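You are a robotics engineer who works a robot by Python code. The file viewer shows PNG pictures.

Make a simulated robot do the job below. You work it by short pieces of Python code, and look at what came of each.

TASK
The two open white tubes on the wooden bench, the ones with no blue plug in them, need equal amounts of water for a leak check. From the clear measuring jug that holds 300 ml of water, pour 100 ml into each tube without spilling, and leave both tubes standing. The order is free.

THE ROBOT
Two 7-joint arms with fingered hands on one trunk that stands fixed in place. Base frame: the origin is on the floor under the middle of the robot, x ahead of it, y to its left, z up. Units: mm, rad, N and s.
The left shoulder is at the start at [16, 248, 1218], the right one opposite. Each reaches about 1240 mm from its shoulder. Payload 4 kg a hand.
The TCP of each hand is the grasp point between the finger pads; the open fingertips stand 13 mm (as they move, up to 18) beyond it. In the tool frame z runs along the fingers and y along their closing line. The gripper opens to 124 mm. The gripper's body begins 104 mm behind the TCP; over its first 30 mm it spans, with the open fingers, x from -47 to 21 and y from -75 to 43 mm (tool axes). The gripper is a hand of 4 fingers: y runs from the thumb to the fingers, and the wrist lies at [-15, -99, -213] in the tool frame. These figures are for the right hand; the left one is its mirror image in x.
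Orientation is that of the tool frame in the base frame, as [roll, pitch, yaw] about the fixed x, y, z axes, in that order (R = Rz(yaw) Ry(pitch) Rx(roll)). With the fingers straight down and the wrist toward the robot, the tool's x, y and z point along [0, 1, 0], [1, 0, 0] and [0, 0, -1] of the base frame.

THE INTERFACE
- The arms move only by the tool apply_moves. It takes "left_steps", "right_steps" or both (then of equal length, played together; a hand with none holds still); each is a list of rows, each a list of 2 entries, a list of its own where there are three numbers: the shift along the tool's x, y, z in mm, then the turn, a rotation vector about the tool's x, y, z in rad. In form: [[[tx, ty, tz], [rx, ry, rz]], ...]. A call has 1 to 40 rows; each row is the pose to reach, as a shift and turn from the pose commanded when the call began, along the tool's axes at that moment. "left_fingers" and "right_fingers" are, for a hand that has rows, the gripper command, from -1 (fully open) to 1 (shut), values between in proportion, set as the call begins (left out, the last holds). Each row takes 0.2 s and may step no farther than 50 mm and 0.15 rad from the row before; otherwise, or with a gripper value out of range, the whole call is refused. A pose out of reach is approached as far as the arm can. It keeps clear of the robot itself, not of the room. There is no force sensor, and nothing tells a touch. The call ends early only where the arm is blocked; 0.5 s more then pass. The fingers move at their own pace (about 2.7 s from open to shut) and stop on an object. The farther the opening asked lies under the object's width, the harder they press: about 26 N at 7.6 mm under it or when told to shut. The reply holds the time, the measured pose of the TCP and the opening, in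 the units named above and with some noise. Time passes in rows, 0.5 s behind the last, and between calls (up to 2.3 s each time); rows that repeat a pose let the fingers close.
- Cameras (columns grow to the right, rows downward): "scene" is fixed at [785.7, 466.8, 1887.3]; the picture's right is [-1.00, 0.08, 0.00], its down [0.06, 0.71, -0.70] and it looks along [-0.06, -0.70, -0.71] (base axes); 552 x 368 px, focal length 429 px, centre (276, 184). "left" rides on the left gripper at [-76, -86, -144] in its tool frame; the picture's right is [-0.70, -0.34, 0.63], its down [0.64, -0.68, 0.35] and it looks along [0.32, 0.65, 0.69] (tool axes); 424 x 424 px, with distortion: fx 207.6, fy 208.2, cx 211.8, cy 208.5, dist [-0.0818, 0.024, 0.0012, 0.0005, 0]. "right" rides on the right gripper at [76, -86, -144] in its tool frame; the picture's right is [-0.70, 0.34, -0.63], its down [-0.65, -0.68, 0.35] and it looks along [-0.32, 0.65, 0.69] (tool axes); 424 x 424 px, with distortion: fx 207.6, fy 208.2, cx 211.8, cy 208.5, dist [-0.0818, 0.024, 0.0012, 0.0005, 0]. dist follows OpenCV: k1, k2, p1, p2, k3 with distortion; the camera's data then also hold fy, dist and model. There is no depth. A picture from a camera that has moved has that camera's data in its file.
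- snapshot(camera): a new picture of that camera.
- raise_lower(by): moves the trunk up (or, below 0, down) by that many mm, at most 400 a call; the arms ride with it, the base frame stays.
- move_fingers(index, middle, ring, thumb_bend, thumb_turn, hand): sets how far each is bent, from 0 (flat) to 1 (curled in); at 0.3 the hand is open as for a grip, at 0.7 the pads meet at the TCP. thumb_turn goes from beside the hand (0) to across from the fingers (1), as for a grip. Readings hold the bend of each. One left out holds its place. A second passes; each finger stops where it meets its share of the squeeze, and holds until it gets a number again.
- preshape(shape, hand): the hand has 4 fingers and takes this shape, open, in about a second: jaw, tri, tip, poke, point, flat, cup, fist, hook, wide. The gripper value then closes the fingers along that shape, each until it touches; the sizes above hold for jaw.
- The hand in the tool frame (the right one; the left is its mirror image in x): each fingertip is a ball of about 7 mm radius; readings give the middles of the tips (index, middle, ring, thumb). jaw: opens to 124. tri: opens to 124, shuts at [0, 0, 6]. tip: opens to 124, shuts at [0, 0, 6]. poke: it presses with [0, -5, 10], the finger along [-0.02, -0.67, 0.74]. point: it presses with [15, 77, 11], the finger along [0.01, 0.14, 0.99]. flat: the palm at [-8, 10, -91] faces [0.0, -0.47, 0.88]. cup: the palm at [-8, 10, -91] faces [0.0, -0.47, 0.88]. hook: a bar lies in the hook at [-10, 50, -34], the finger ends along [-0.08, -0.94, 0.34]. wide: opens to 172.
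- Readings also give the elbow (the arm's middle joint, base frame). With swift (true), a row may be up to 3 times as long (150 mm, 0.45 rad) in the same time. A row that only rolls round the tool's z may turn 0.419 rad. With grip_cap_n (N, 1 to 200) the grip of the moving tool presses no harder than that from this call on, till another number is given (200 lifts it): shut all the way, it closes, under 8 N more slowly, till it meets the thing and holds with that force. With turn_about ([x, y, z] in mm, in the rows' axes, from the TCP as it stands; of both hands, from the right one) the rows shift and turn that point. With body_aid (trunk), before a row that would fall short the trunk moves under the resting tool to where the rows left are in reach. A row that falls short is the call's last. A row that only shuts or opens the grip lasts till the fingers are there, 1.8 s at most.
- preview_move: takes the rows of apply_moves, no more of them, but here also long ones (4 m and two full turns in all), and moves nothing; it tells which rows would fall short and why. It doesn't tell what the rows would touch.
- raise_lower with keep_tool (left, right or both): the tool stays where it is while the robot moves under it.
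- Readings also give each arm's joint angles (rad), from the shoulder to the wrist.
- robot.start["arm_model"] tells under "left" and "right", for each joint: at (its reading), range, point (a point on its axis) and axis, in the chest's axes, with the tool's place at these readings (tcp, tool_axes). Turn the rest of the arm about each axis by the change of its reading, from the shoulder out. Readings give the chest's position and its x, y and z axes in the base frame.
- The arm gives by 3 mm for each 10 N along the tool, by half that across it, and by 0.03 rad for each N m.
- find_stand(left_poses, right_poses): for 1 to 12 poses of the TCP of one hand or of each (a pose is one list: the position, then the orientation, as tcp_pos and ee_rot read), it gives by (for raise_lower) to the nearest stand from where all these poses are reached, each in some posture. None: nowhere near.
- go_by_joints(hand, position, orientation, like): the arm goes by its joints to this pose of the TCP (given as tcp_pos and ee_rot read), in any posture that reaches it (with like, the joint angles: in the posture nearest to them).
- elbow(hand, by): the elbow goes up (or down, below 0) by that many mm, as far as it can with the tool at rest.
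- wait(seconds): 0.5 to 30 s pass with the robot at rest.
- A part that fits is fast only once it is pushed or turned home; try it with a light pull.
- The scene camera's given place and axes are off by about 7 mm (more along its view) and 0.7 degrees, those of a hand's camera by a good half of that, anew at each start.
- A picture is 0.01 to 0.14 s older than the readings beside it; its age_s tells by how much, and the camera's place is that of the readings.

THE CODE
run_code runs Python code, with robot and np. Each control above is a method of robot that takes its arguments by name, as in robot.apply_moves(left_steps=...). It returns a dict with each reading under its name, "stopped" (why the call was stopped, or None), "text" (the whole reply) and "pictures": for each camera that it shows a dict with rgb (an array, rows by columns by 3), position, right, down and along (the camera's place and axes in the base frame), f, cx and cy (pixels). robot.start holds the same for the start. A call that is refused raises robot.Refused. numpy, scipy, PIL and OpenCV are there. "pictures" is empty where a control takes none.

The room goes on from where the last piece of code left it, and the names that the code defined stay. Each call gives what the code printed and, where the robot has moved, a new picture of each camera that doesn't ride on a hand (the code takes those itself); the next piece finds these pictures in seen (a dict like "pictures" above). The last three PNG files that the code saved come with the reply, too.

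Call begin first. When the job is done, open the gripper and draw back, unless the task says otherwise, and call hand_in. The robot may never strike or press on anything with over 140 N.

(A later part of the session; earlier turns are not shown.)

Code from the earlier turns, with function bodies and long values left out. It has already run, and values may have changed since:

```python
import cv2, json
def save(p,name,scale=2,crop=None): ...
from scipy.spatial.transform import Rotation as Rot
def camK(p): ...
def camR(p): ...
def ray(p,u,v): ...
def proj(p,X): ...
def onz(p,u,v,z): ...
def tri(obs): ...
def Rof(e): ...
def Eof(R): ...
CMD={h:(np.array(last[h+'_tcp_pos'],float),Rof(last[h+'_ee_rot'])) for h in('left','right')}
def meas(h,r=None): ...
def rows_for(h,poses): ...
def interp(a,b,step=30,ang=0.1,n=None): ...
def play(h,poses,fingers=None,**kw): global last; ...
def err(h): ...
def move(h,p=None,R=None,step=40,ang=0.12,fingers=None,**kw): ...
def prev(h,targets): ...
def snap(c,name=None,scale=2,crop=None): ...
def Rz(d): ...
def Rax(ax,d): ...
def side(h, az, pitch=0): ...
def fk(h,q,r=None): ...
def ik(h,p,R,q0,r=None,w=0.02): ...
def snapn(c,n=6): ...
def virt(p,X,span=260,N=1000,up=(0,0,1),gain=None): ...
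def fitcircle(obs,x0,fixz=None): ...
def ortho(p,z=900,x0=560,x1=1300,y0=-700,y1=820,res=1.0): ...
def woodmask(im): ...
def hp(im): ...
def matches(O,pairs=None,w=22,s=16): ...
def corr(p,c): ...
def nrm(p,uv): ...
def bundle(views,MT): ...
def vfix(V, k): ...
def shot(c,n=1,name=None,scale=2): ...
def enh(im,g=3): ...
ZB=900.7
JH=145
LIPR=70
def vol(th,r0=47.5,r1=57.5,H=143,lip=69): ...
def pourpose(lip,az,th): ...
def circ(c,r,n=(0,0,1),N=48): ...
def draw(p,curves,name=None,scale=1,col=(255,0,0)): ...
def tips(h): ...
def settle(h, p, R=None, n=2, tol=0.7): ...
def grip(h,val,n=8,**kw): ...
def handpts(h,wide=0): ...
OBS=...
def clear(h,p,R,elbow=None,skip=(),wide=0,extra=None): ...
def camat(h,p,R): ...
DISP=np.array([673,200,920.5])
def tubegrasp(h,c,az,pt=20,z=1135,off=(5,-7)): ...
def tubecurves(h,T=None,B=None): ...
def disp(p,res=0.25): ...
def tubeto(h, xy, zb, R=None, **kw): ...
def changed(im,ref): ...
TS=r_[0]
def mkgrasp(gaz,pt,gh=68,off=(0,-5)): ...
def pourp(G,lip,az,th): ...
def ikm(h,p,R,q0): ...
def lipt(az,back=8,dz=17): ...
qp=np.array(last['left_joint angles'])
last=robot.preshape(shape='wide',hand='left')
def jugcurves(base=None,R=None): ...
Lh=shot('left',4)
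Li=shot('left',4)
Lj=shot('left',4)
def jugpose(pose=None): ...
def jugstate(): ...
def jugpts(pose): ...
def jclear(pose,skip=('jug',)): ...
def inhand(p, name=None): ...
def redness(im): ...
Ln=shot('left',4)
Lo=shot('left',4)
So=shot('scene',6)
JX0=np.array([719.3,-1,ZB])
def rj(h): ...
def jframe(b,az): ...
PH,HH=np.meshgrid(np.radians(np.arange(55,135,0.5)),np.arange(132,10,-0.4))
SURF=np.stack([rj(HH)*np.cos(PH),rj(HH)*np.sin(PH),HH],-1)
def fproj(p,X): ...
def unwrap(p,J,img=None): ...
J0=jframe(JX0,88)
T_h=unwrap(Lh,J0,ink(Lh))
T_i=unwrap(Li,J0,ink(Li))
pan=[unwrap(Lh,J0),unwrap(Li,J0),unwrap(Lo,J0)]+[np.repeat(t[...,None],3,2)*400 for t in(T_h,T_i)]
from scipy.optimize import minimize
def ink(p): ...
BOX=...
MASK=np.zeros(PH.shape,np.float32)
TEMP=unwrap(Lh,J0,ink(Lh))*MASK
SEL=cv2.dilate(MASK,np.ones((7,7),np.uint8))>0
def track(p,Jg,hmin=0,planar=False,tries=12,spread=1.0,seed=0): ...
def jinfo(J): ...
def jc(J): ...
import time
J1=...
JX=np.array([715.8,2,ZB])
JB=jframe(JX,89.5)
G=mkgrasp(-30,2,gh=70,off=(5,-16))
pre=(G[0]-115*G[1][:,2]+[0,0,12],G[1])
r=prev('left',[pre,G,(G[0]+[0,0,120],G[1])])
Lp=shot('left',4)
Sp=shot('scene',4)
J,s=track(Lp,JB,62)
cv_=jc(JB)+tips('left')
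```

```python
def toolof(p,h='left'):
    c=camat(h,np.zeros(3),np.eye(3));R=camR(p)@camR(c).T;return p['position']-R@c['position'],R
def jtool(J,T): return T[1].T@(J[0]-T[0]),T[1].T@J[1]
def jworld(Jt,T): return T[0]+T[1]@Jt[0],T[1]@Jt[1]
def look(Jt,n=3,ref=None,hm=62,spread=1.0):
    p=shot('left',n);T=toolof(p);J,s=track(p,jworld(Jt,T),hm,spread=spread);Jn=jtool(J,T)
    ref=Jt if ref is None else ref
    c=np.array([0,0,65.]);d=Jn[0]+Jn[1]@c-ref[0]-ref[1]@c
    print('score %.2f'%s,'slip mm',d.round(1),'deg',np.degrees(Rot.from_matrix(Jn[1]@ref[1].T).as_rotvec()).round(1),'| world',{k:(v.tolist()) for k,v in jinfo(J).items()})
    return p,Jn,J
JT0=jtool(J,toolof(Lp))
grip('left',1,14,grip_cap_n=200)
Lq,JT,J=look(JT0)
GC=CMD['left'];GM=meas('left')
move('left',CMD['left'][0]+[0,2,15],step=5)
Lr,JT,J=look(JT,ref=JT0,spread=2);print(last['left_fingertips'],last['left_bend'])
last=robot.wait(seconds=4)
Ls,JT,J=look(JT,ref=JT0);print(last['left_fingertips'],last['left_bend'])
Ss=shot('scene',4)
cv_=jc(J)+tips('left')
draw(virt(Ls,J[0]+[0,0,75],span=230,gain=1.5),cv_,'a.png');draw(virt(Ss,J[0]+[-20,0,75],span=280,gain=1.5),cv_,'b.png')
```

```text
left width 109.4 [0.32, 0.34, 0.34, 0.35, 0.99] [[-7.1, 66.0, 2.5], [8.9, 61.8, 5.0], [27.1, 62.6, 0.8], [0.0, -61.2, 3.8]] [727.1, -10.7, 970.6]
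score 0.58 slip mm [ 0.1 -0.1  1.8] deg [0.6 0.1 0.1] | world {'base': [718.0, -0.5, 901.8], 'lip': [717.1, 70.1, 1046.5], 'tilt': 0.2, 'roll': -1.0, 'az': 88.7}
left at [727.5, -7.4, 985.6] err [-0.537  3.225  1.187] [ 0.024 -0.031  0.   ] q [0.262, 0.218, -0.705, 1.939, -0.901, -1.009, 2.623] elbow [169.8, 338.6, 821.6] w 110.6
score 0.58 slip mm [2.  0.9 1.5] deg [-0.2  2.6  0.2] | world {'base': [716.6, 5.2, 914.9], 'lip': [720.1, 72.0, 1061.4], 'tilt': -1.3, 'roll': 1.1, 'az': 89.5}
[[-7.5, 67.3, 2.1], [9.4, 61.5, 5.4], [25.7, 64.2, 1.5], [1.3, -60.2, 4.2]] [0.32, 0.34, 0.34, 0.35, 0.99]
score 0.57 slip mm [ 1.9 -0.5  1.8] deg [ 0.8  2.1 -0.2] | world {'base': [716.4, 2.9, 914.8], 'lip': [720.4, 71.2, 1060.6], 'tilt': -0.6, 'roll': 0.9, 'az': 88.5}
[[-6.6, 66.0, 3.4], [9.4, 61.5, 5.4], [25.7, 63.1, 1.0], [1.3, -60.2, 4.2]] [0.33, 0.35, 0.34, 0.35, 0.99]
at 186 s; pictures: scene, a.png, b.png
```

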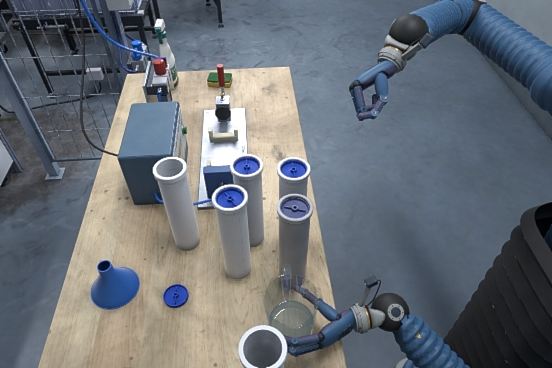

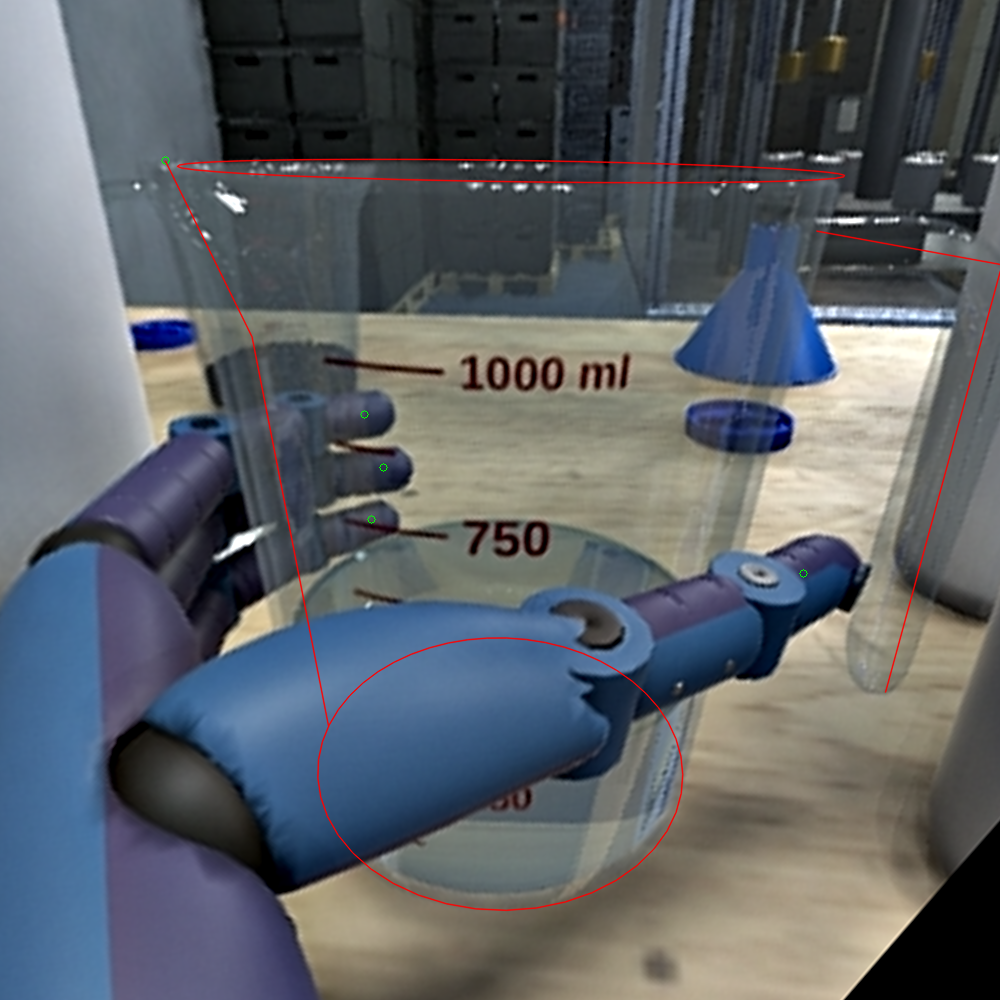

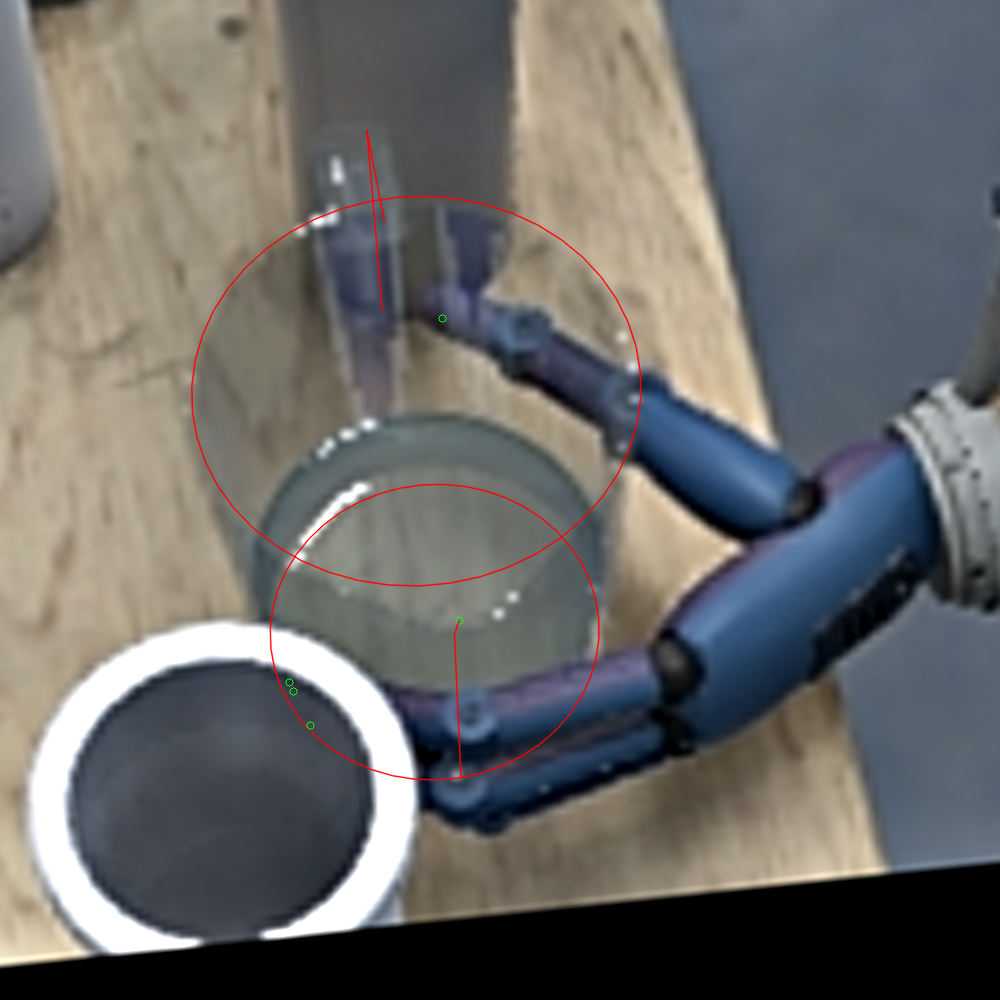

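```python
LIP=np.array([71.,0,JH])
def toolfor(Jt,lip,az,th,roll=0):
    RJ=Rz(az)@Rax([1,0,0],roll)@Rax([0,1,0],th);R=RJ@Jt[1].T
    return np.array(lip,float)-R@(Jt[0]+Jt[1]@LIP),R
def jpts(J):
    b,R=J;n=R[:,2];s=R[:,0];P=[circ(b+n*h,rj(h),n,36) for h in np.linspace(0,JH,30)]
    P.append(np.array([b+n*h+s*r for h,r in zip(np.linspace(145,105,9),(73,69.5,66,63.5,61,59.5,58,57,56.5))]));P.append(np.linspace(b+n*135-s*100,b+n*30-s*100,8))
    return np.vstack(P)
def jclear(J,skip=('jug',)):
    P=jpts(J);out={}
    for k,(c,rr,zt) in OBS.items():
        if k in skip: continue
        dh=np.linalg.norm(P[:,:2]-c,axis=1)-rr;dv=P[:,2]-zt
        d=np.where((dh<0)&(dv<0),np.maximum(dh,dv),np.hypot(np.maximum(dh,0),np.maximum(dv,0)))
        if d.min()<70: out[k]=round(float(d.min()))
    return out
for az in(-10,5,20):
    o=[]
    for th in(45,52,58,64,70):
        T=toolfor(JT,lipt(az,10,20),az,th);q,m,e,pts=ikm('left',*T,qp)
        print(az,th,T[0].round(),'hand',clear('left',*T,wide=-6,skip=('jug',)),'jug',jclear(jworld(JT,T)),'margin',round(float(m),2),'disp',proj(camat('left',*T),DISP)[0].round(),'lip',proj(camat('left',*T),lipt(az,10,20))[0].round())
def upright(c,z,az):
    return toolfor(JT,np.r_[c,z]+Rz(az)@LIP,az,0)
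PAZ=5
way=[upright([705,22],950,89),upright([670,50],1060,75),upright([630,120],1110,35),upright([620,155],1120,PAZ)]
a=CMD['left']
for w in way:
    for T in interp(a,w,n=4): print(T[0].round(),clear('left',*T,wide=-6,skip=('jug',)),jclear(jworld(JT,T)))
    a=w
r=prev('left',way+[toolfor(JT,lipt(PAZ,50,40),PAZ,40),toolfor(JT,lipt(PAZ,10,20),PAZ,58),toolfor(JT,lipt(PAZ,10,20),PAZ,75)])
```

```text
-10 45 [ 666.  181. 1231.] hand {'A': 6} jug {'A': 7} margin 0.66 disp [ 16. 215.] lip [219. 120.]
-10 52 [ 668.  181. 1244.] hand {'A': 11} jug {'A': 11} margin 0.66 disp [ 13. 189.] lip [219. 120.]
-10 58 [ 670.  181. 1255.] hand {'A': 14} jug {'A': 15} margin 0.64 disp [ 12. 166.] lip [219. 120.]
-10 64 [ 674.  180. 1266.] hand {'A': 17} jug {'A': 18} margin 0.62 disp [ 12. 142.] lip [219. 120.]
-10 70 [ 679.  179. 1277.] hand {'A': 20} jug {'A': 18} margin 0.6 disp [ 13. 119.] lip [219. 120.]
5 45 [ 668.  150. 1231.] hand {'A': 6} jug {'A': 7} margin 0.67 disp [-12. 212.] lip [219. 120.]
5 52 [ 669.  150. 1244.] hand {'A': 11} jug {'A': 11} margin 0.66 disp [-15. 183.] lip [219. 120.]
5 58 [ 672.  150. 1255.] hand {'A': 14} jug {'A': 15} margin 0.66 disp [-16. 157.] lip [219. 120.]
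5 64 [ 675.  151. 1266.] hand {'A': 17} jug {'A': 18} margin 0.66 disp [-17. 132.] lip [219. 120.]
5 70 [ 680.  151. 1277.] hand {'A': 20} jug {'A': 18} margin 0.66 disp [-16. 106.] lip [219. 120.]
20 45 [ 677.  120. 1231.] hand {'A': 6} jug {'A': 7} margin 0.52 disp [-44. 201.] lip [219. 120.]
20 52 [ 678.  120. 1244.] hand {'A': 11} jug {'A': 11} margin 0.51 disp [-47. 169.] lip [219. 120.]
20 58 [ 681.  121. 1255.] hand {'A': 14} jug {'A': 15} margin 0.51 disp [-49. 141.] lip [219. 120.]
20 64 [ 684.  122. 1266.] hand {'A': 17} jug {'A': 18} margin 0.51 disp [-50. 112.] lip [219. 120.]
20 70 [ 689.  124. 1277.] hand {'A': 20} jug {'A': 18} margin 0.51 disp [-50.  82.] lip [219. 120.]
[726.  -7. 990.] {'A': 68, 'scale': 26, 'P2': 30, 'bench': 35} {'scale': 26, 'P2': 8}
[ 721.    0. 1003.] {'A': 64, 'scale': 38, 'P2': 38, 'bench': 48} {'scale': 23, 'P2': 14}
[ 717.    8. 1015.] {'A': 60, 'scale': 50, 'P2': 45, 'bench': 60} {'scale': 27, 'P2': 21}
[ 715.   11. 1021.] {'A': 58, 'scale': 55, 'P2': 49, 'bench': 66} {'scale': 31, 'P2': 24}
[ 709.   15. 1038.] {'A': 57, 'P2': 56} {'A': 69, 'scale': 47, 'P2': 28}
[ 696.   24. 1076.] {'A': 56} {'A': 68, 'P2': 42}
[ 683.   33. 1114.] {'A': 56} {'A': 68, 'P2': 60}
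[ 677.   37. 1131.] {'A': 56} {'A': 68, 'P2': 69}
[ 669.   48. 1139.] {'A': 53} {'A': 65}
[ 652.   71. 1156.] {'A': 49} {'A': 63}
[ 635.   95. 1173.] {'A': 48} {'A': 66}
[ 627.  105. 1181.] {'A': 50} {'A': 69}
[ 624.  111. 1183.] {'A': 48} {'A': 68}
[ 618.  125. 1186.] {'A': 46} {'A': 69}
[ 613.  138. 1190.] {'A': 47} {}
[ 610.  144. 1191.] {'A': 48} {}
left hand would fall short: row 26, 27, 28, 29, 30, 31, 32, 33, 34, 35 (row 26: joint 3, 7 at its end (1 is at the shoulder); short by 5.0 mm and 0.052 rad; another posture of the arm reaches the last pose; with body_aid the robot looks for a place from which the rows are in reach)
left fingertips at the last pose, as now bent (base frame): [[708.0, 121.0, 1234.0], [691.0, 119.0, 1234.0], [676.0, 122.0, 1226.0], [667.0, 177.0, 1340.0]]
at 186 s; pictures: scene
```

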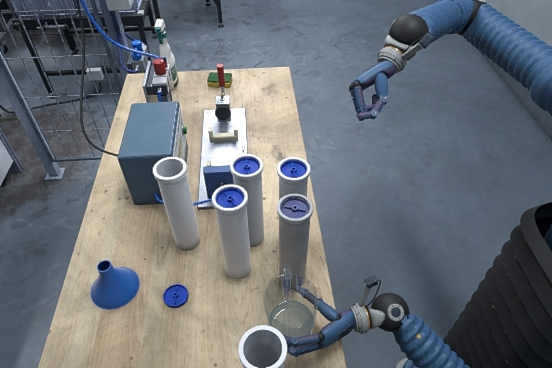

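```python
def tilted(c,z,az,th):
    # jug's mid point (65 up its axis) at c,z
    RJ=Rz(az)@Rax([0,1,0],th);return toolfor(JT,np.r_[c,z]+RJ@(LIP-[0,0,65]),az,th)
def prev2(h,targets,n=5):
    poses=[];a=CMD[h]
    for t in targets:
        poses+=interp(a,t,n=n);a=t
    r=robot.preview_move(**{h+'_steps':rows_for(h,poses)});print(r['text'].split('\n')[0]);return 'every row' in r['text']
for PAZ in(-10,5,20):
    end=[toolfor(JT,lipt(PAZ,50,40),PAZ,45),toolfor(JT,lipt(PAZ,10,20),PAZ,58),toolfor(JT,lipt(PAZ,10,20),PAZ,75)]
    w0=[upright([705,22],950,89),upright([680,40],1100,80)]
    print(PAZ)
    prev2('left',w0+[tilted([650,90],1300,60,0),tilted([630,155],1320,PAZ,0)]+end)
    prev2('left',w0+[tilted([650,90],1260,60,25),tilted([630,155],1280,PAZ,30)]+end)
```

```text
-10
every row is in reach
every row is in reach
5
every row is in reach
every row is in reach
20
every row is in reach
every row is in reach
at 186 s; pictures: scene
```

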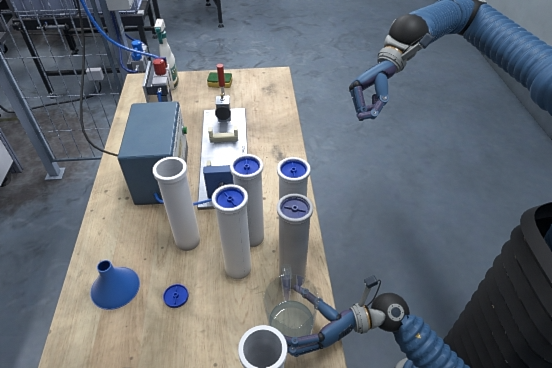

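```python
JT1=JT
move('left',*upright([705,22],950,89),step=10)
move('left',*tilted([680,40],1040,80,0),step=12,ang=0.04)
Lt,JT_,J=look(JT,ref=JT1)
move('left',*tilted([680,40],1060,72,20),step=12,ang=0.04)
Lt,JT_,J=look(JT_,ref=JT1);print(last['left_fingertips'],last['left_bend'])
St=shot('scene',4)
cv_=jc(J)+tips('left')
draw(virt(Lt,J[0]+J[1][:,2]*75,span=230,gain=1.5),cv_,'a.png');draw(virt(St,J[0]+J[1][:,2]*75,span=280,gain=1.5),cv_,'b.png')
```

```text
left at [715.0, 12.3, 1022.2] err [0.092 1.411 1.101] [0.133 0.17  0.179] q [0.26, 0.244, -0.684, 2.023, -0.857, -1.04, 2.576] elbow [167.6, 353.8, 822.3] w 109.1
left at [688.2, 28.2, 1047.5] err [0.152 0.724 1.401] [-0.146  0.157  0.242] q [0.26, 0.368, -0.67, 2.138, -0.663, -0.965, 2.52] elbow [164.0, 412.7, 839.7] w 109.0
score 0.58 slip mm [ 0.1 -0.6 -0.1] deg [ 0.3 -0.   0.3] | world {'base': [677.8, 41.4, 977.3], 'lip': [689.4, 109.9, 1122.5], 'tilt': -0.2, 'roll': -0.2, 'az': 79.9}
left at [686.7, 30.3, 1069.6] err [-0.375  1.211  0.128] [-0.051 -0.087  0.239] q [0.218, 0.332, -0.552, 2.161, -0.393, -0.834, 2.615] elbow [148.4, 400.8, 830.4] w 108.4
score 0.52 slip mm [ 1.2 -0.1 -0.5] deg [-0.4  1.1 -0.7] | world {'base': [671.9, 20.4, 999.0], 'lip': [709.1, 129.7, 1111.3], 'tilt': 20.0, 'roll': 1.0, 'az': 72.2}
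[[-6.6, 66.0, 3.4], [10.2, 60.8, 6.1], [26.9, 61.5, 1.0], [-0.1, -59.8, 4.5]] [0.33, 0.35, 0.35, 0.36, 0.99]
at 193 s; pictures: scene, a.png, b.png
```

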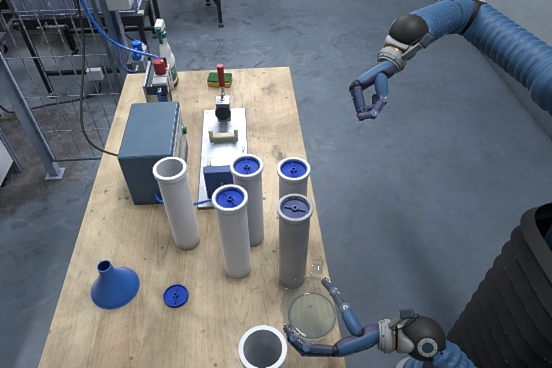

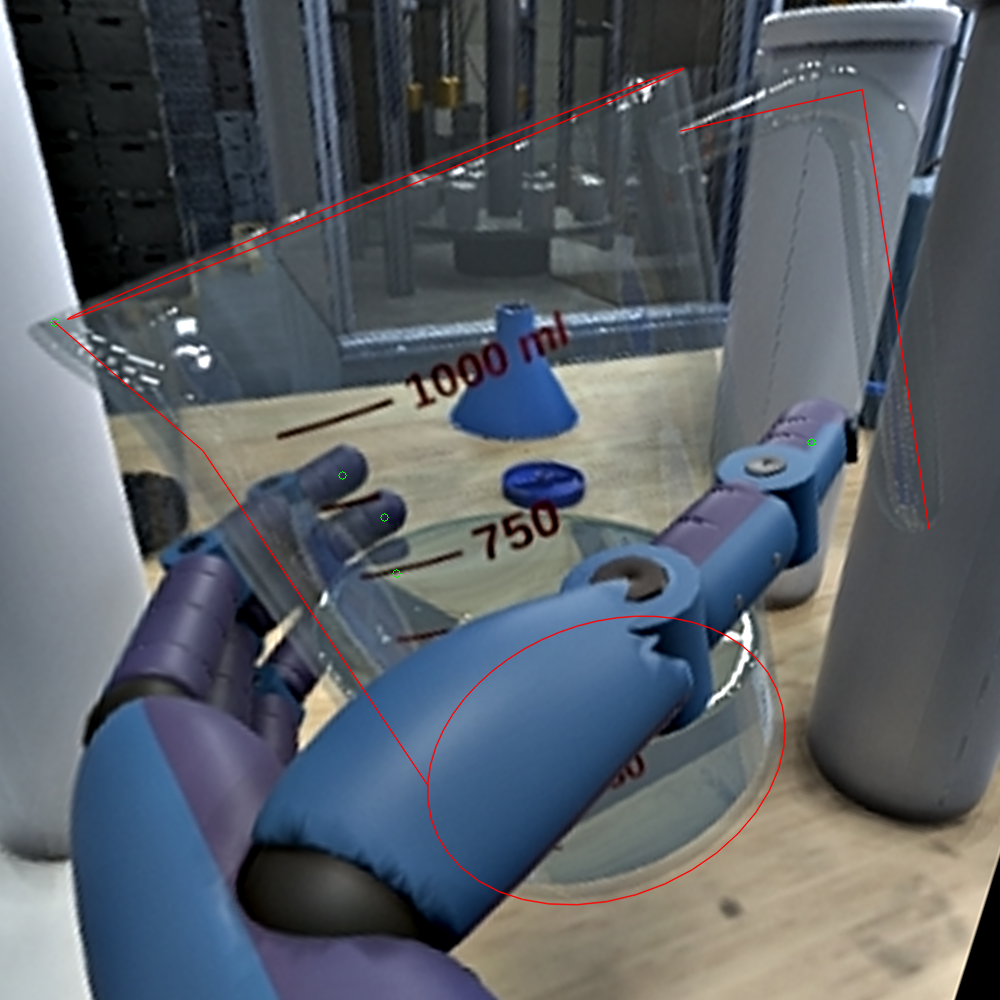

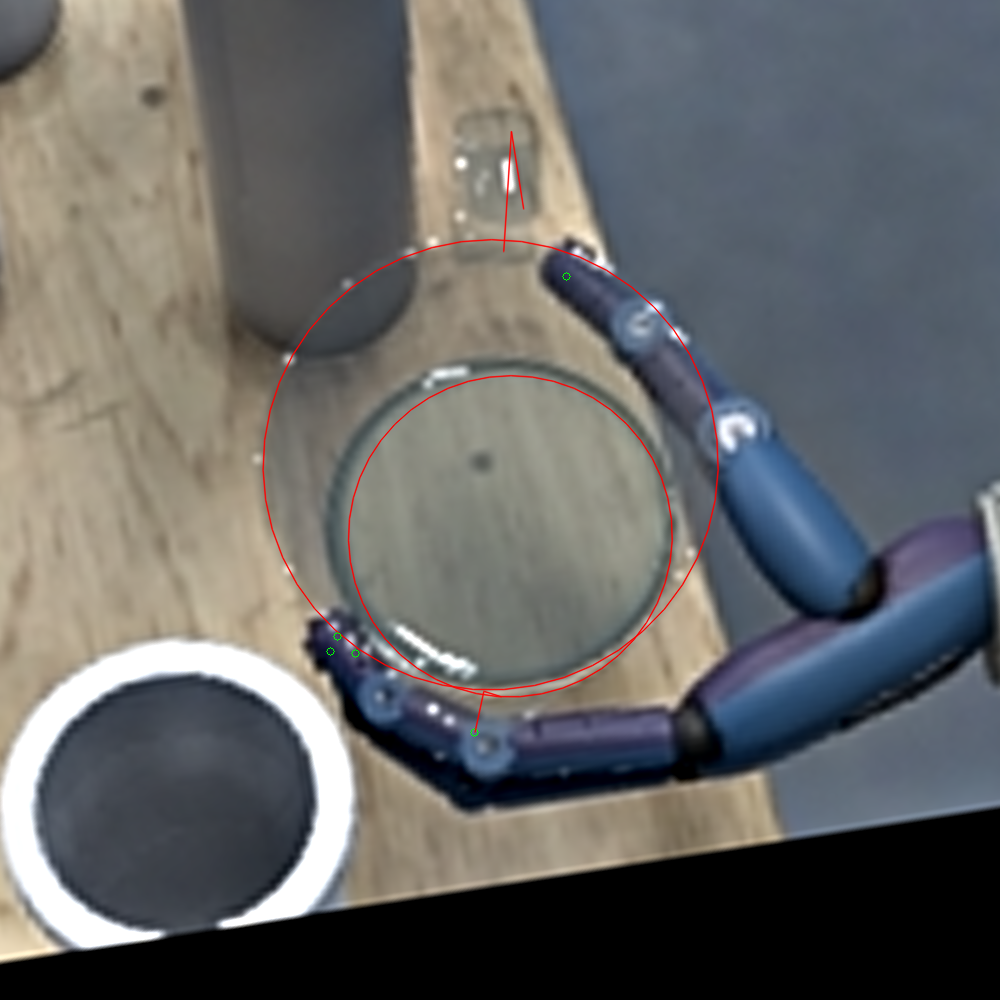

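```python
PAZ=-18
way=[tilted([650,60],1200,65,22),tilted([630,120],1280,30,27),tilted([625,200],1290,PAZ,30),toolfor(JT,lipt(PAZ,55,50),PAZ,42)]
end=[toolfor(JT,lipt(PAZ,10,20),PAZ,58),toolfor(JT,lipt(PAZ,10,20),PAZ,76)]
def route(way,Jt):
    a=CMD['left'];mh={};mj={}
    for w in way:
        for T in interp(a,w,n=8):
            for d,m in((clear('left',*T,wide=-6,skip=('jug',)),mh),(jclear(jworld(Jt,T)),mj)):
                for k,v in d.items(): m[k]=min(v,m.get(k,999))
        a=w
    print('hand',mh,'jug',mj);return min(list(mh.values())+list(mj.values())+[99])
c=route(way,JT)
if prev2('left',way+end,6) and c>20:
    for w in way:
        move('left',*w,step=20,ang=0.06)
        Lt,JT_,J=look(JT_,ref=JT1,n=2)
St=shot('scene',3)
cv_=jc(J)+[circ(TS,31.5)]
draw(Lt,cv_,'a.png',2);draw(virt(St,J[0]+J[1][:,2]*110,span=280,gain=1.5),cv_,'b.png')
```

```text
hand {'A': 49} jug {'A': 47, 'P2': 57}
every row is in reach
left at [654.8, 51.3, 1209.7] err [-1.034  2.688 -0.052] [ 0.124 -0.208  0.153] q [0.407, 0.452, -0.517, 2.349, -0.033, -1.04, 2.539] elbow [227.9, 458.7, 886.5] w 108.9
score 0.53 slip mm [ 0.7 -0.2  0. ] deg [-0.1  0.9 -0.1] | world {'base': [637.7, 38.7, 1139.4], 'lip': [688.7, 145.6, 1248.5], 'tilt': 21.6, 'roll': 0.6, 'az': 65.0}
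left at [628.2, 108.3, 1292.2] err [-0.809  0.535  1.801] [-0.027  0.064  0.261] q [0.71, 0.967, -0.609, 2.227, 1.18, -0.492, 2.152] elbow [237.0, 659.4, 1089.6] w 109.0
score 0.52 slip mm [0.6 0.1 0.4] deg [-0.4  1.3  0.2] | world {'base': [604.1, 106.3, 1222.7], 'lip': [714.5, 168.4, 1322.1], 'tilt': 26.1, 'roll': 1.0, 'az': 30.1}
left at [614.2, 193.0, 1302.8] err [-1.571  0.622  2.05 ] [ 0.087 -0.16   0.047] q [0.805, 0.794, -0.487, 1.747, 2.409, -1.311, 1.059] elbow [306.3, 608.8, 1073.3] w 110.1
score 0.54 slip mm [ 0.3 -0.8  1. ] deg [0.3 1.8 0.6] | world {'base': [593.0, 210.4, 1235.3], 'lip': [716.1, 166.5, 1329.3], 'tilt': 28.5, 'roll': 1.1, 'az': -18.8}
left at [625.1, 214.1, 1256.3] err [-1.05   2.241  1.504] [ 0.108 -0.312  0.075] q [0.768, 0.833, -0.529, 1.705, 2.431, -1.356, 1.157] elbow [285.3, 617.5, 1070.1] w 110.0
score 0.54 slip mm [ 1.9 -0.4  0.6] deg [-0.2  3.2 -0.6] | world {'base': [591.9, 237.6, 1194.7], 'lip': [729.9, 184.9, 1258.8], 'tilt': 40.8, 'roll': 2.7, 'az': -19.7}
at 205 s; pictures: scene, a.png, b.png
```

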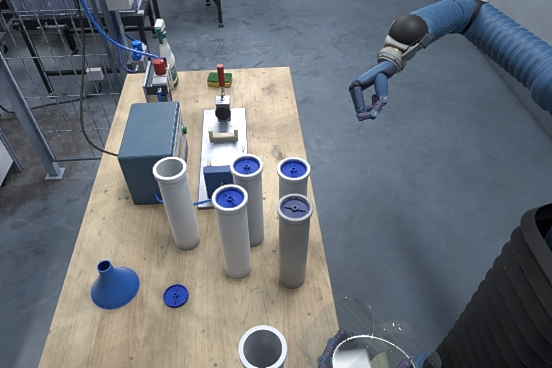

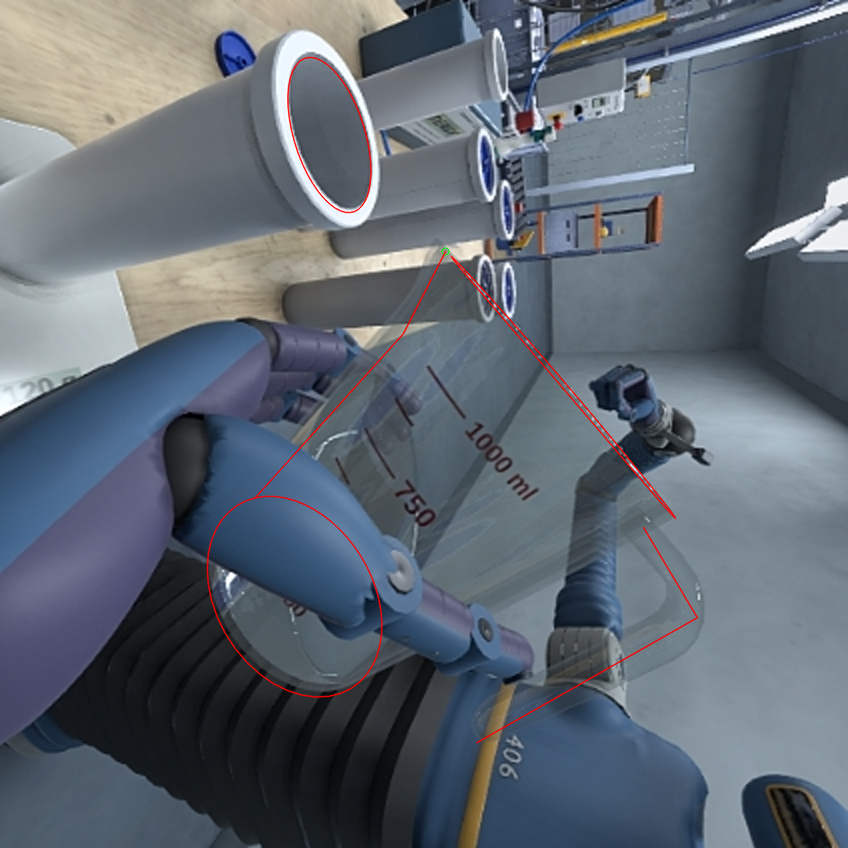

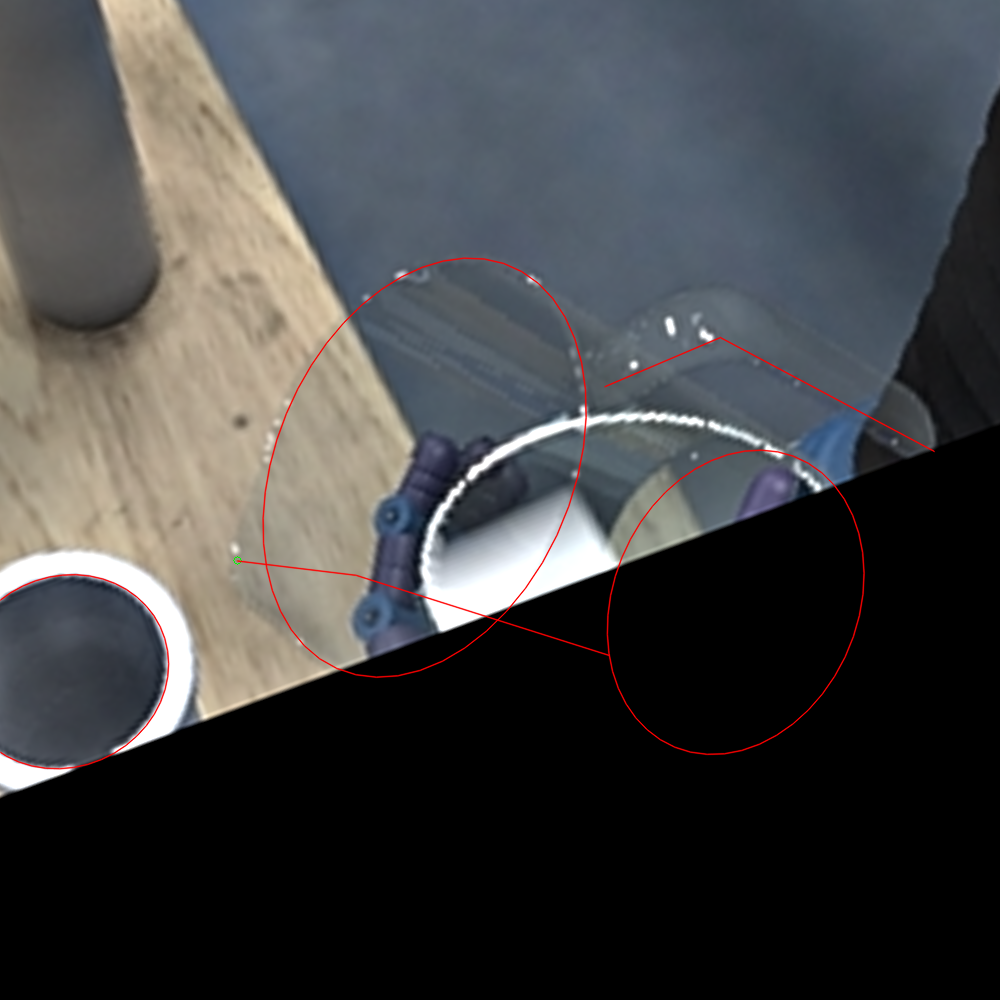

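```python
pv,Rv=np.array([590,70,1005]),side('right',78,32)
if prev2('right',[(np.array([530,-100,1150.]),Rv),(np.array([550,20,1040.]),Rv),(pv,Rv)]):
    move('right',[530,-100,1150],Rv);move('right',[550,20,1040],Rv);move('right',pv,Rv,step=25)
Rt=shot('right',2,'a.png')
Lt,JT_,J=look(JT_,ref=JT1,n=3)
def stretch(im):
    g=im.astype(np.float32);lo,hi=np.percentile(g[50:130,80:280],[1,99]);return np.clip((g-lo)/(hi-lo+1)*220+15,0,255).astype(np.uint8)
save(np.hstack([disp(Rt),stretch(disp(Lt))]),'d.png',2)
```

```text
every row is in reach
right at [529.1, -98.6, 1151.7] err [-0.9  1.4  1.7] [-0.118  0.075  0.057] q [1.03, 1.161, -1.131, 2.508, -2.569, 0.852, -1.002] elbow [221.1, -711.1, 1200.5] w 0.1
right at [548.5, 20.0, 1041.8] err [-1.5  0.   1.8] [-0.174  0.087  0.114] q [0.654, 0.757, -0.991, 2.377, -2.861, 1.026, -1.148] elbow [267.0, -580.4, 1004.7] w 0.1
right at [586.5, 69.2, 1007.3] err [-3.5 -0.8  2.3] [-0.149  0.206  0.136] q [0.389, 0.443, -0.716, 2.241, -2.859, 1.08, -1.538] elbow [217.1, -446.3, 876.1] w 0.1
score 0.54 slip mm [ 2.  -0.1  0.7] deg [-0.3  3.2 -0.1] | world {'base': [592.2, 237.5, 1194.6], 'lip': [730.1, 185.9, 1259.8], 'tilt': 40.3, 'roll': 2.3, 'az': -19.5}
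at 211 s; pictures: scene, a.png, d.png
```

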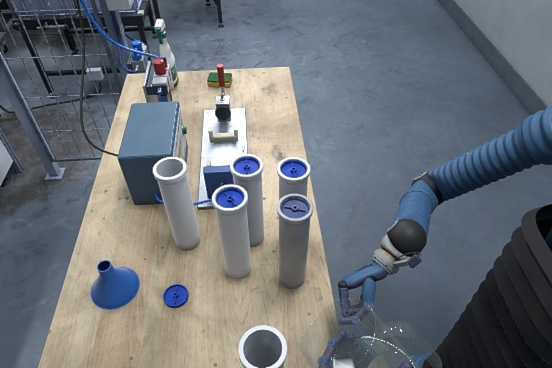

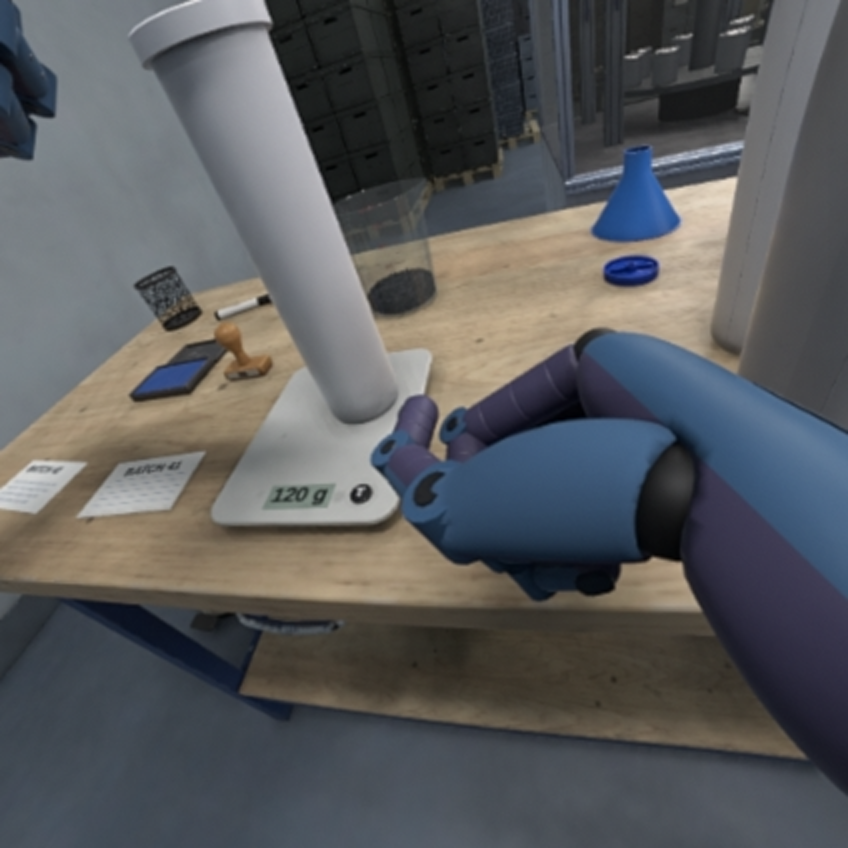

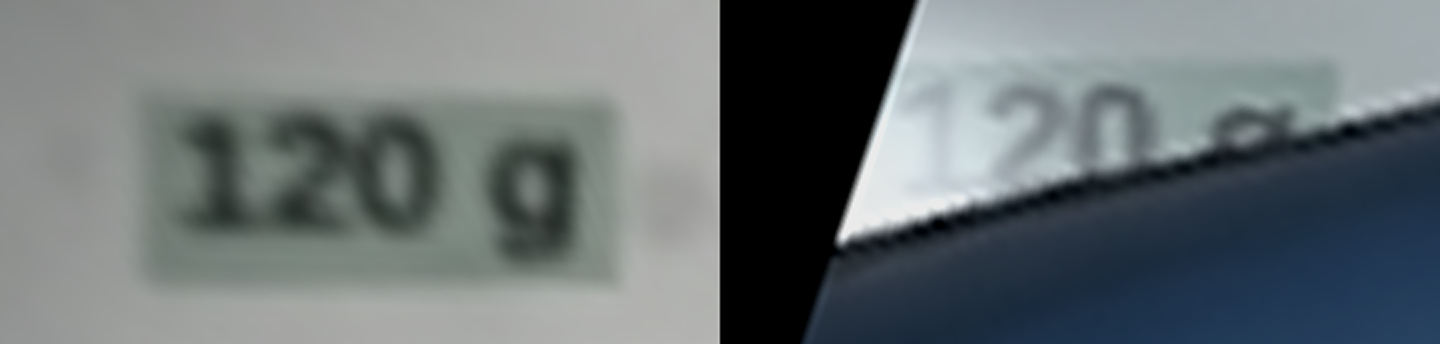

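```python
def gojug(Jt,lip,az,th,**kw):
    p,R=toolfor(Jt,lip,az,th);e=np.array([-1,1.8,1.5])
    return move('left',p-e,R,**kw)
def report(J,Lt,name='a.png'):
    St=shot('scene',3);Rt=shot('right',2)
    lip=J[0]+J[1]@LIP;print('lip rel. tube',(lip-TS).round(1),'jug clear',jclear(J),'hand',clear('left',*meas('left'),wide=-6,skip=('jug',)))
    cv_=[lip[None],circ(TS,31.5)]
    c=TS+[-25,8,20]
    a=draw(virt(Lt,c,span=190,N=760,gain=1.3),cv_);b=draw(virt(St,c,span=190,N=760,gain=1.5,up=(0,-1,0)),cv_)
    d=np.zeros((172,1520,3),np.uint8);d[:,:360]=disp(Rt);d[:,380:740]=stretch(disp(Lt))
    save(np.vstack([np.hstack([a,b]),d]),name,1)
JT=JT_
gojug(JT,lipt(PAZ,25,40),PAZ,46,step=10,ang=0.03)
gojug(JT,lipt(PAZ,8,28),PAZ,49,step=8,ang=0.02)
Lt,JT_,J=look(JT_,ref=JT1,n=3);report(J,Lt);draw(Lt,jc(J),'b.png',3)
```

```text
left at [658.2, 203.5, 1251.7] err [-0.324  2.54  -0.724] [ 0.039  0.092 -0.025] q [0.801, 0.799, -0.572, 1.646, 2.438, -1.332, 1.23] elbow [306.5, 608.3, 1069.5] w 110.8
left at [674.6, 198.7, 1247.2] err [-0.682  3.185  1.153] [ 0.134 -0.129 -0.051] q [0.827, 0.777, -0.597, 1.602, 2.428, -1.347, 1.265] elbow [316.0, 598.1, 1074.8] w 110.9
score 0.53 slip mm [ 0.7 -0.4  1.1] deg [-0.1  2.6  0.2] | world {'base': [631.2, 219.5, 1193.4], 'lip': [779.3, 172.8, 1236.1], 'tilt': 48.8, 'roll': -0.7, 'az': -17.7}
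lip rel. tube [-6.6  2.2 30.5] jug clear {'A': 16} hand {'A': 6}
at 215 s; pictures: scene, a.png, b.png
```

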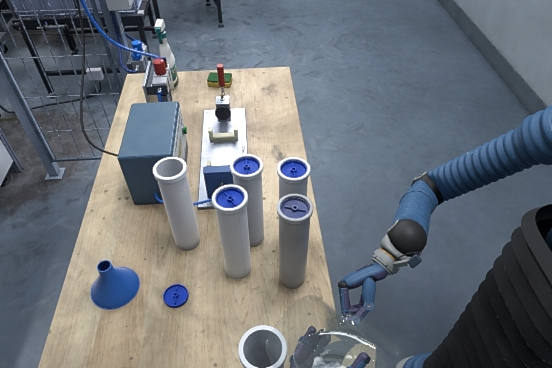

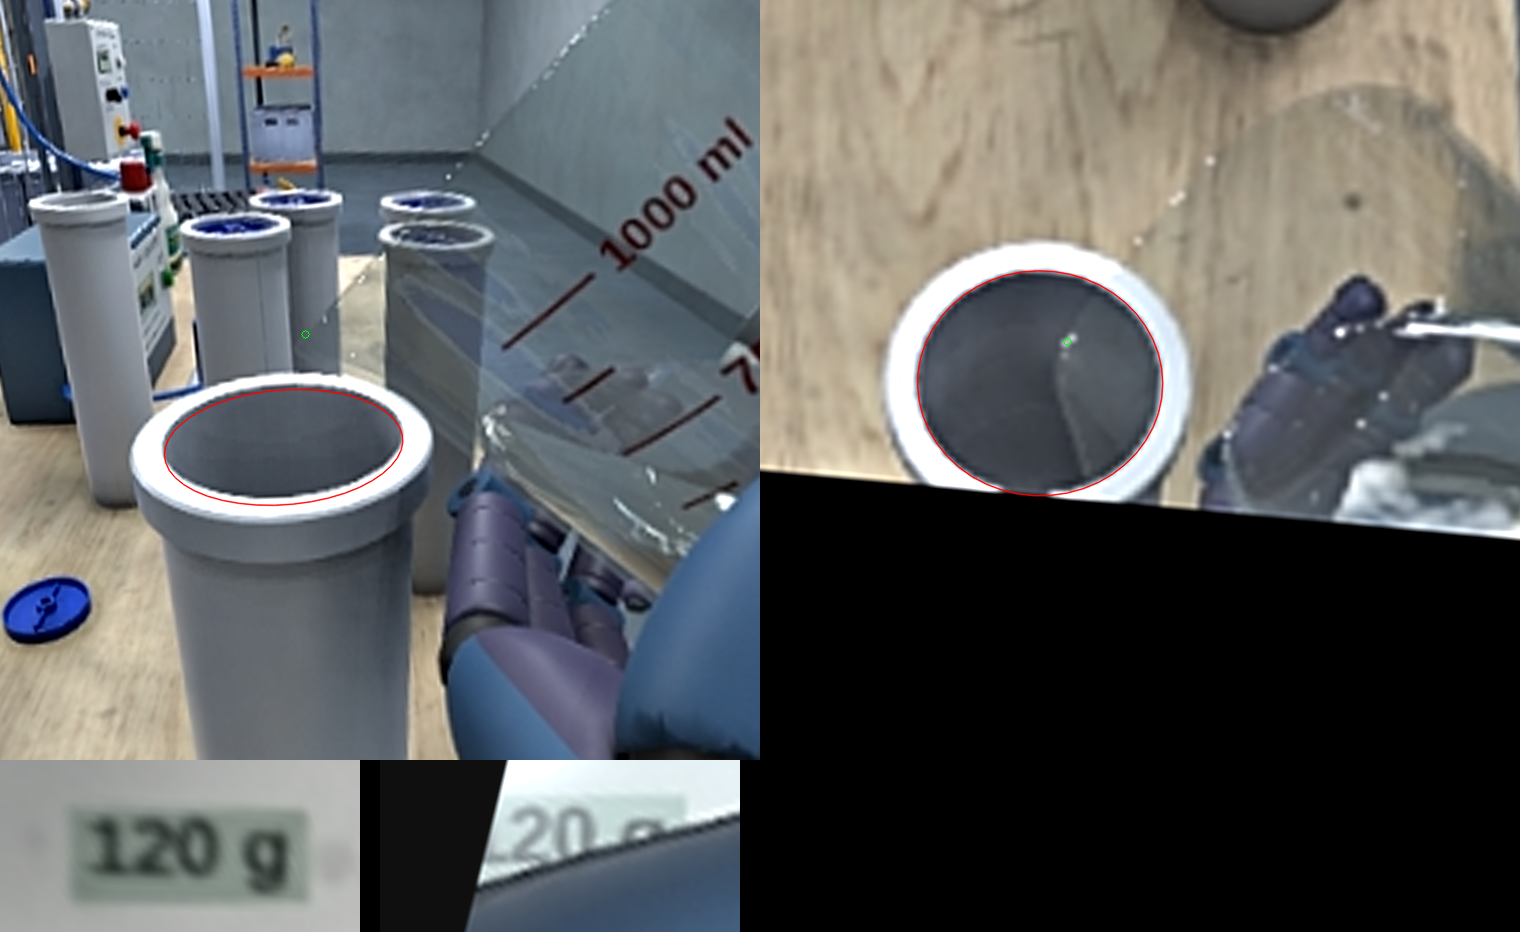

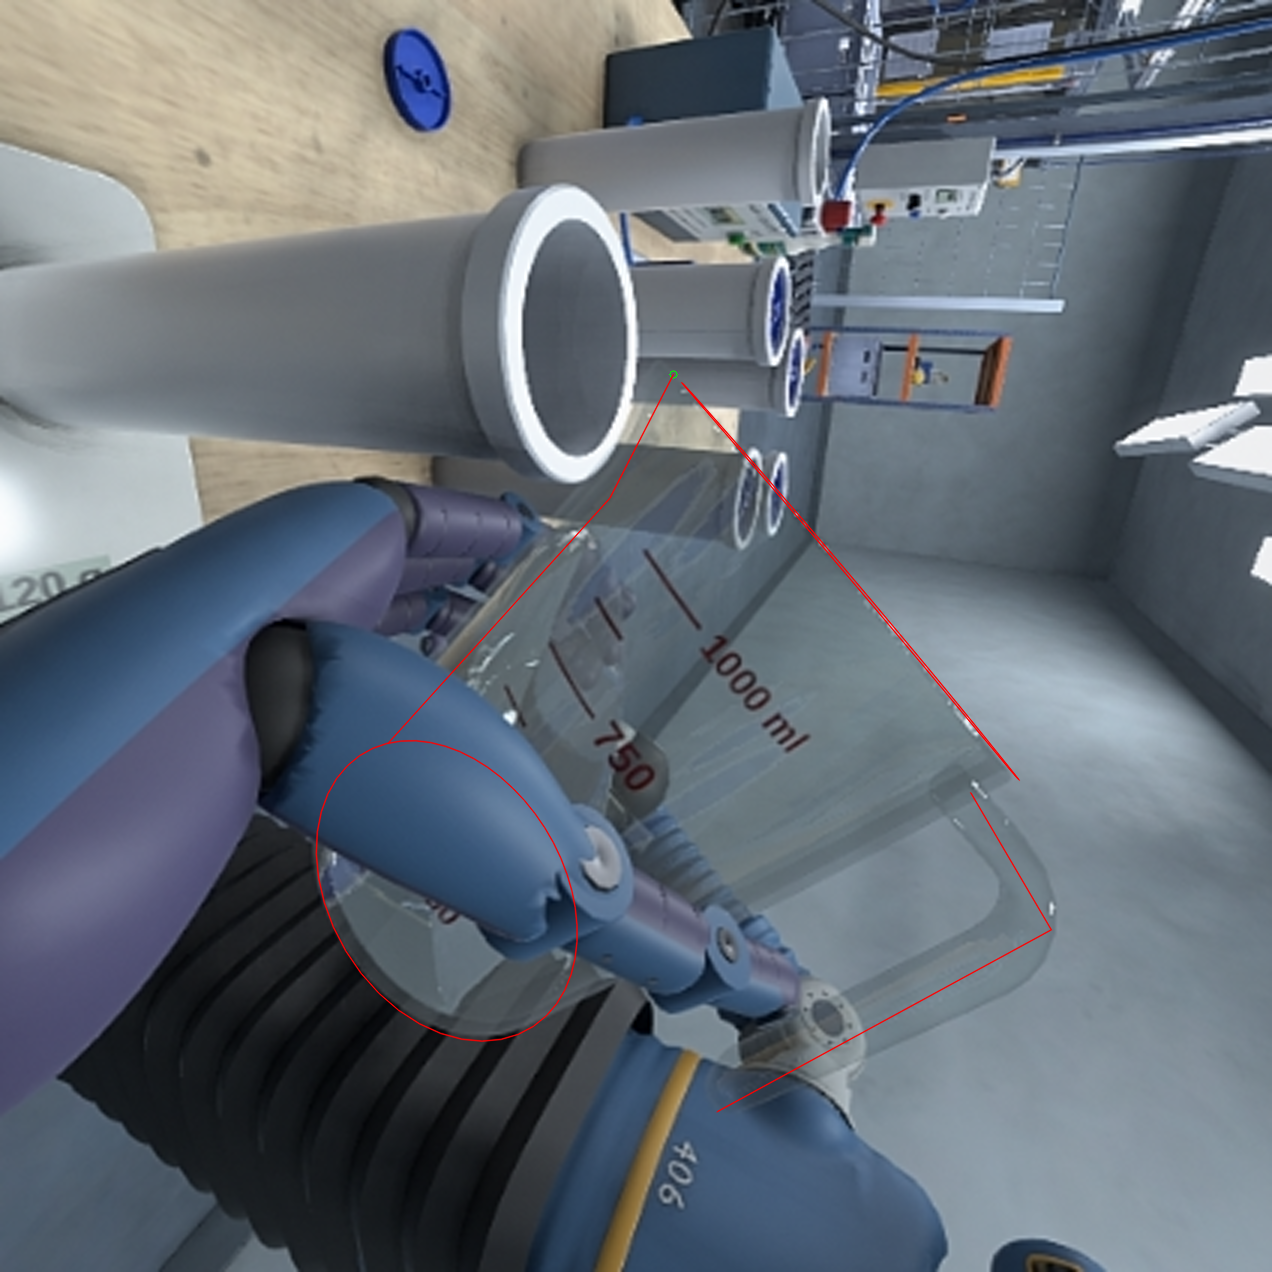

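```python
def lipnow(): 
    p,R=CMD['left'];return p+R@(JT[0]+JT[1]@LIP)
TH=49.0
def tip(dth,shift=(0,0,0),n=None,hold=0):
    # turn about the lip by dth degrees, linear rows
    global TH
    p,R=CMD['left'];L=lipnow();ax=Rz(PAZ)@[0,1,0]
    n=n or max(1,int(np.ceil(max(abs(dth)/0.5,np.linalg.norm(shift)/2))))
    ps=[]
    for i in range(1,n+1):
        D=Rax(ax,dth*i/n);ps.append((L+np.array(shift)*i/n+D@(p-L),D@R))
    play('left',ps+[ps[-1]]*hold);TH+=dth
    Jm=jworld(JT,meas('left'));print('TH cmd %.2f'%TH,'meas',jinfo(Jm)['tilt'],'t',last['time_s'])
tip(5,(-1,-5,-6))
Lt,JT_,J=look(JT_,ref=JT1,n=3);report(J,Lt)
```

```text
TH cmd 54.00 meas 53.9 t 217.6
score 0.54 slip mm [ 1.5 -1.2  1.5] deg [ 0.9  3.1 -0.2] | world {'base': [626.4, 216.0, 1202.3], 'lip': [776.7, 165.8, 1230.8], 'tilt': 54.0, 'roll': -0.9, 'az': -18.6}
lip rel. tube [-9.3 -4.8 25.1] jug clear {'A': 16} hand {'A': 9}
at 218 s; pictures: scene, a.png
```

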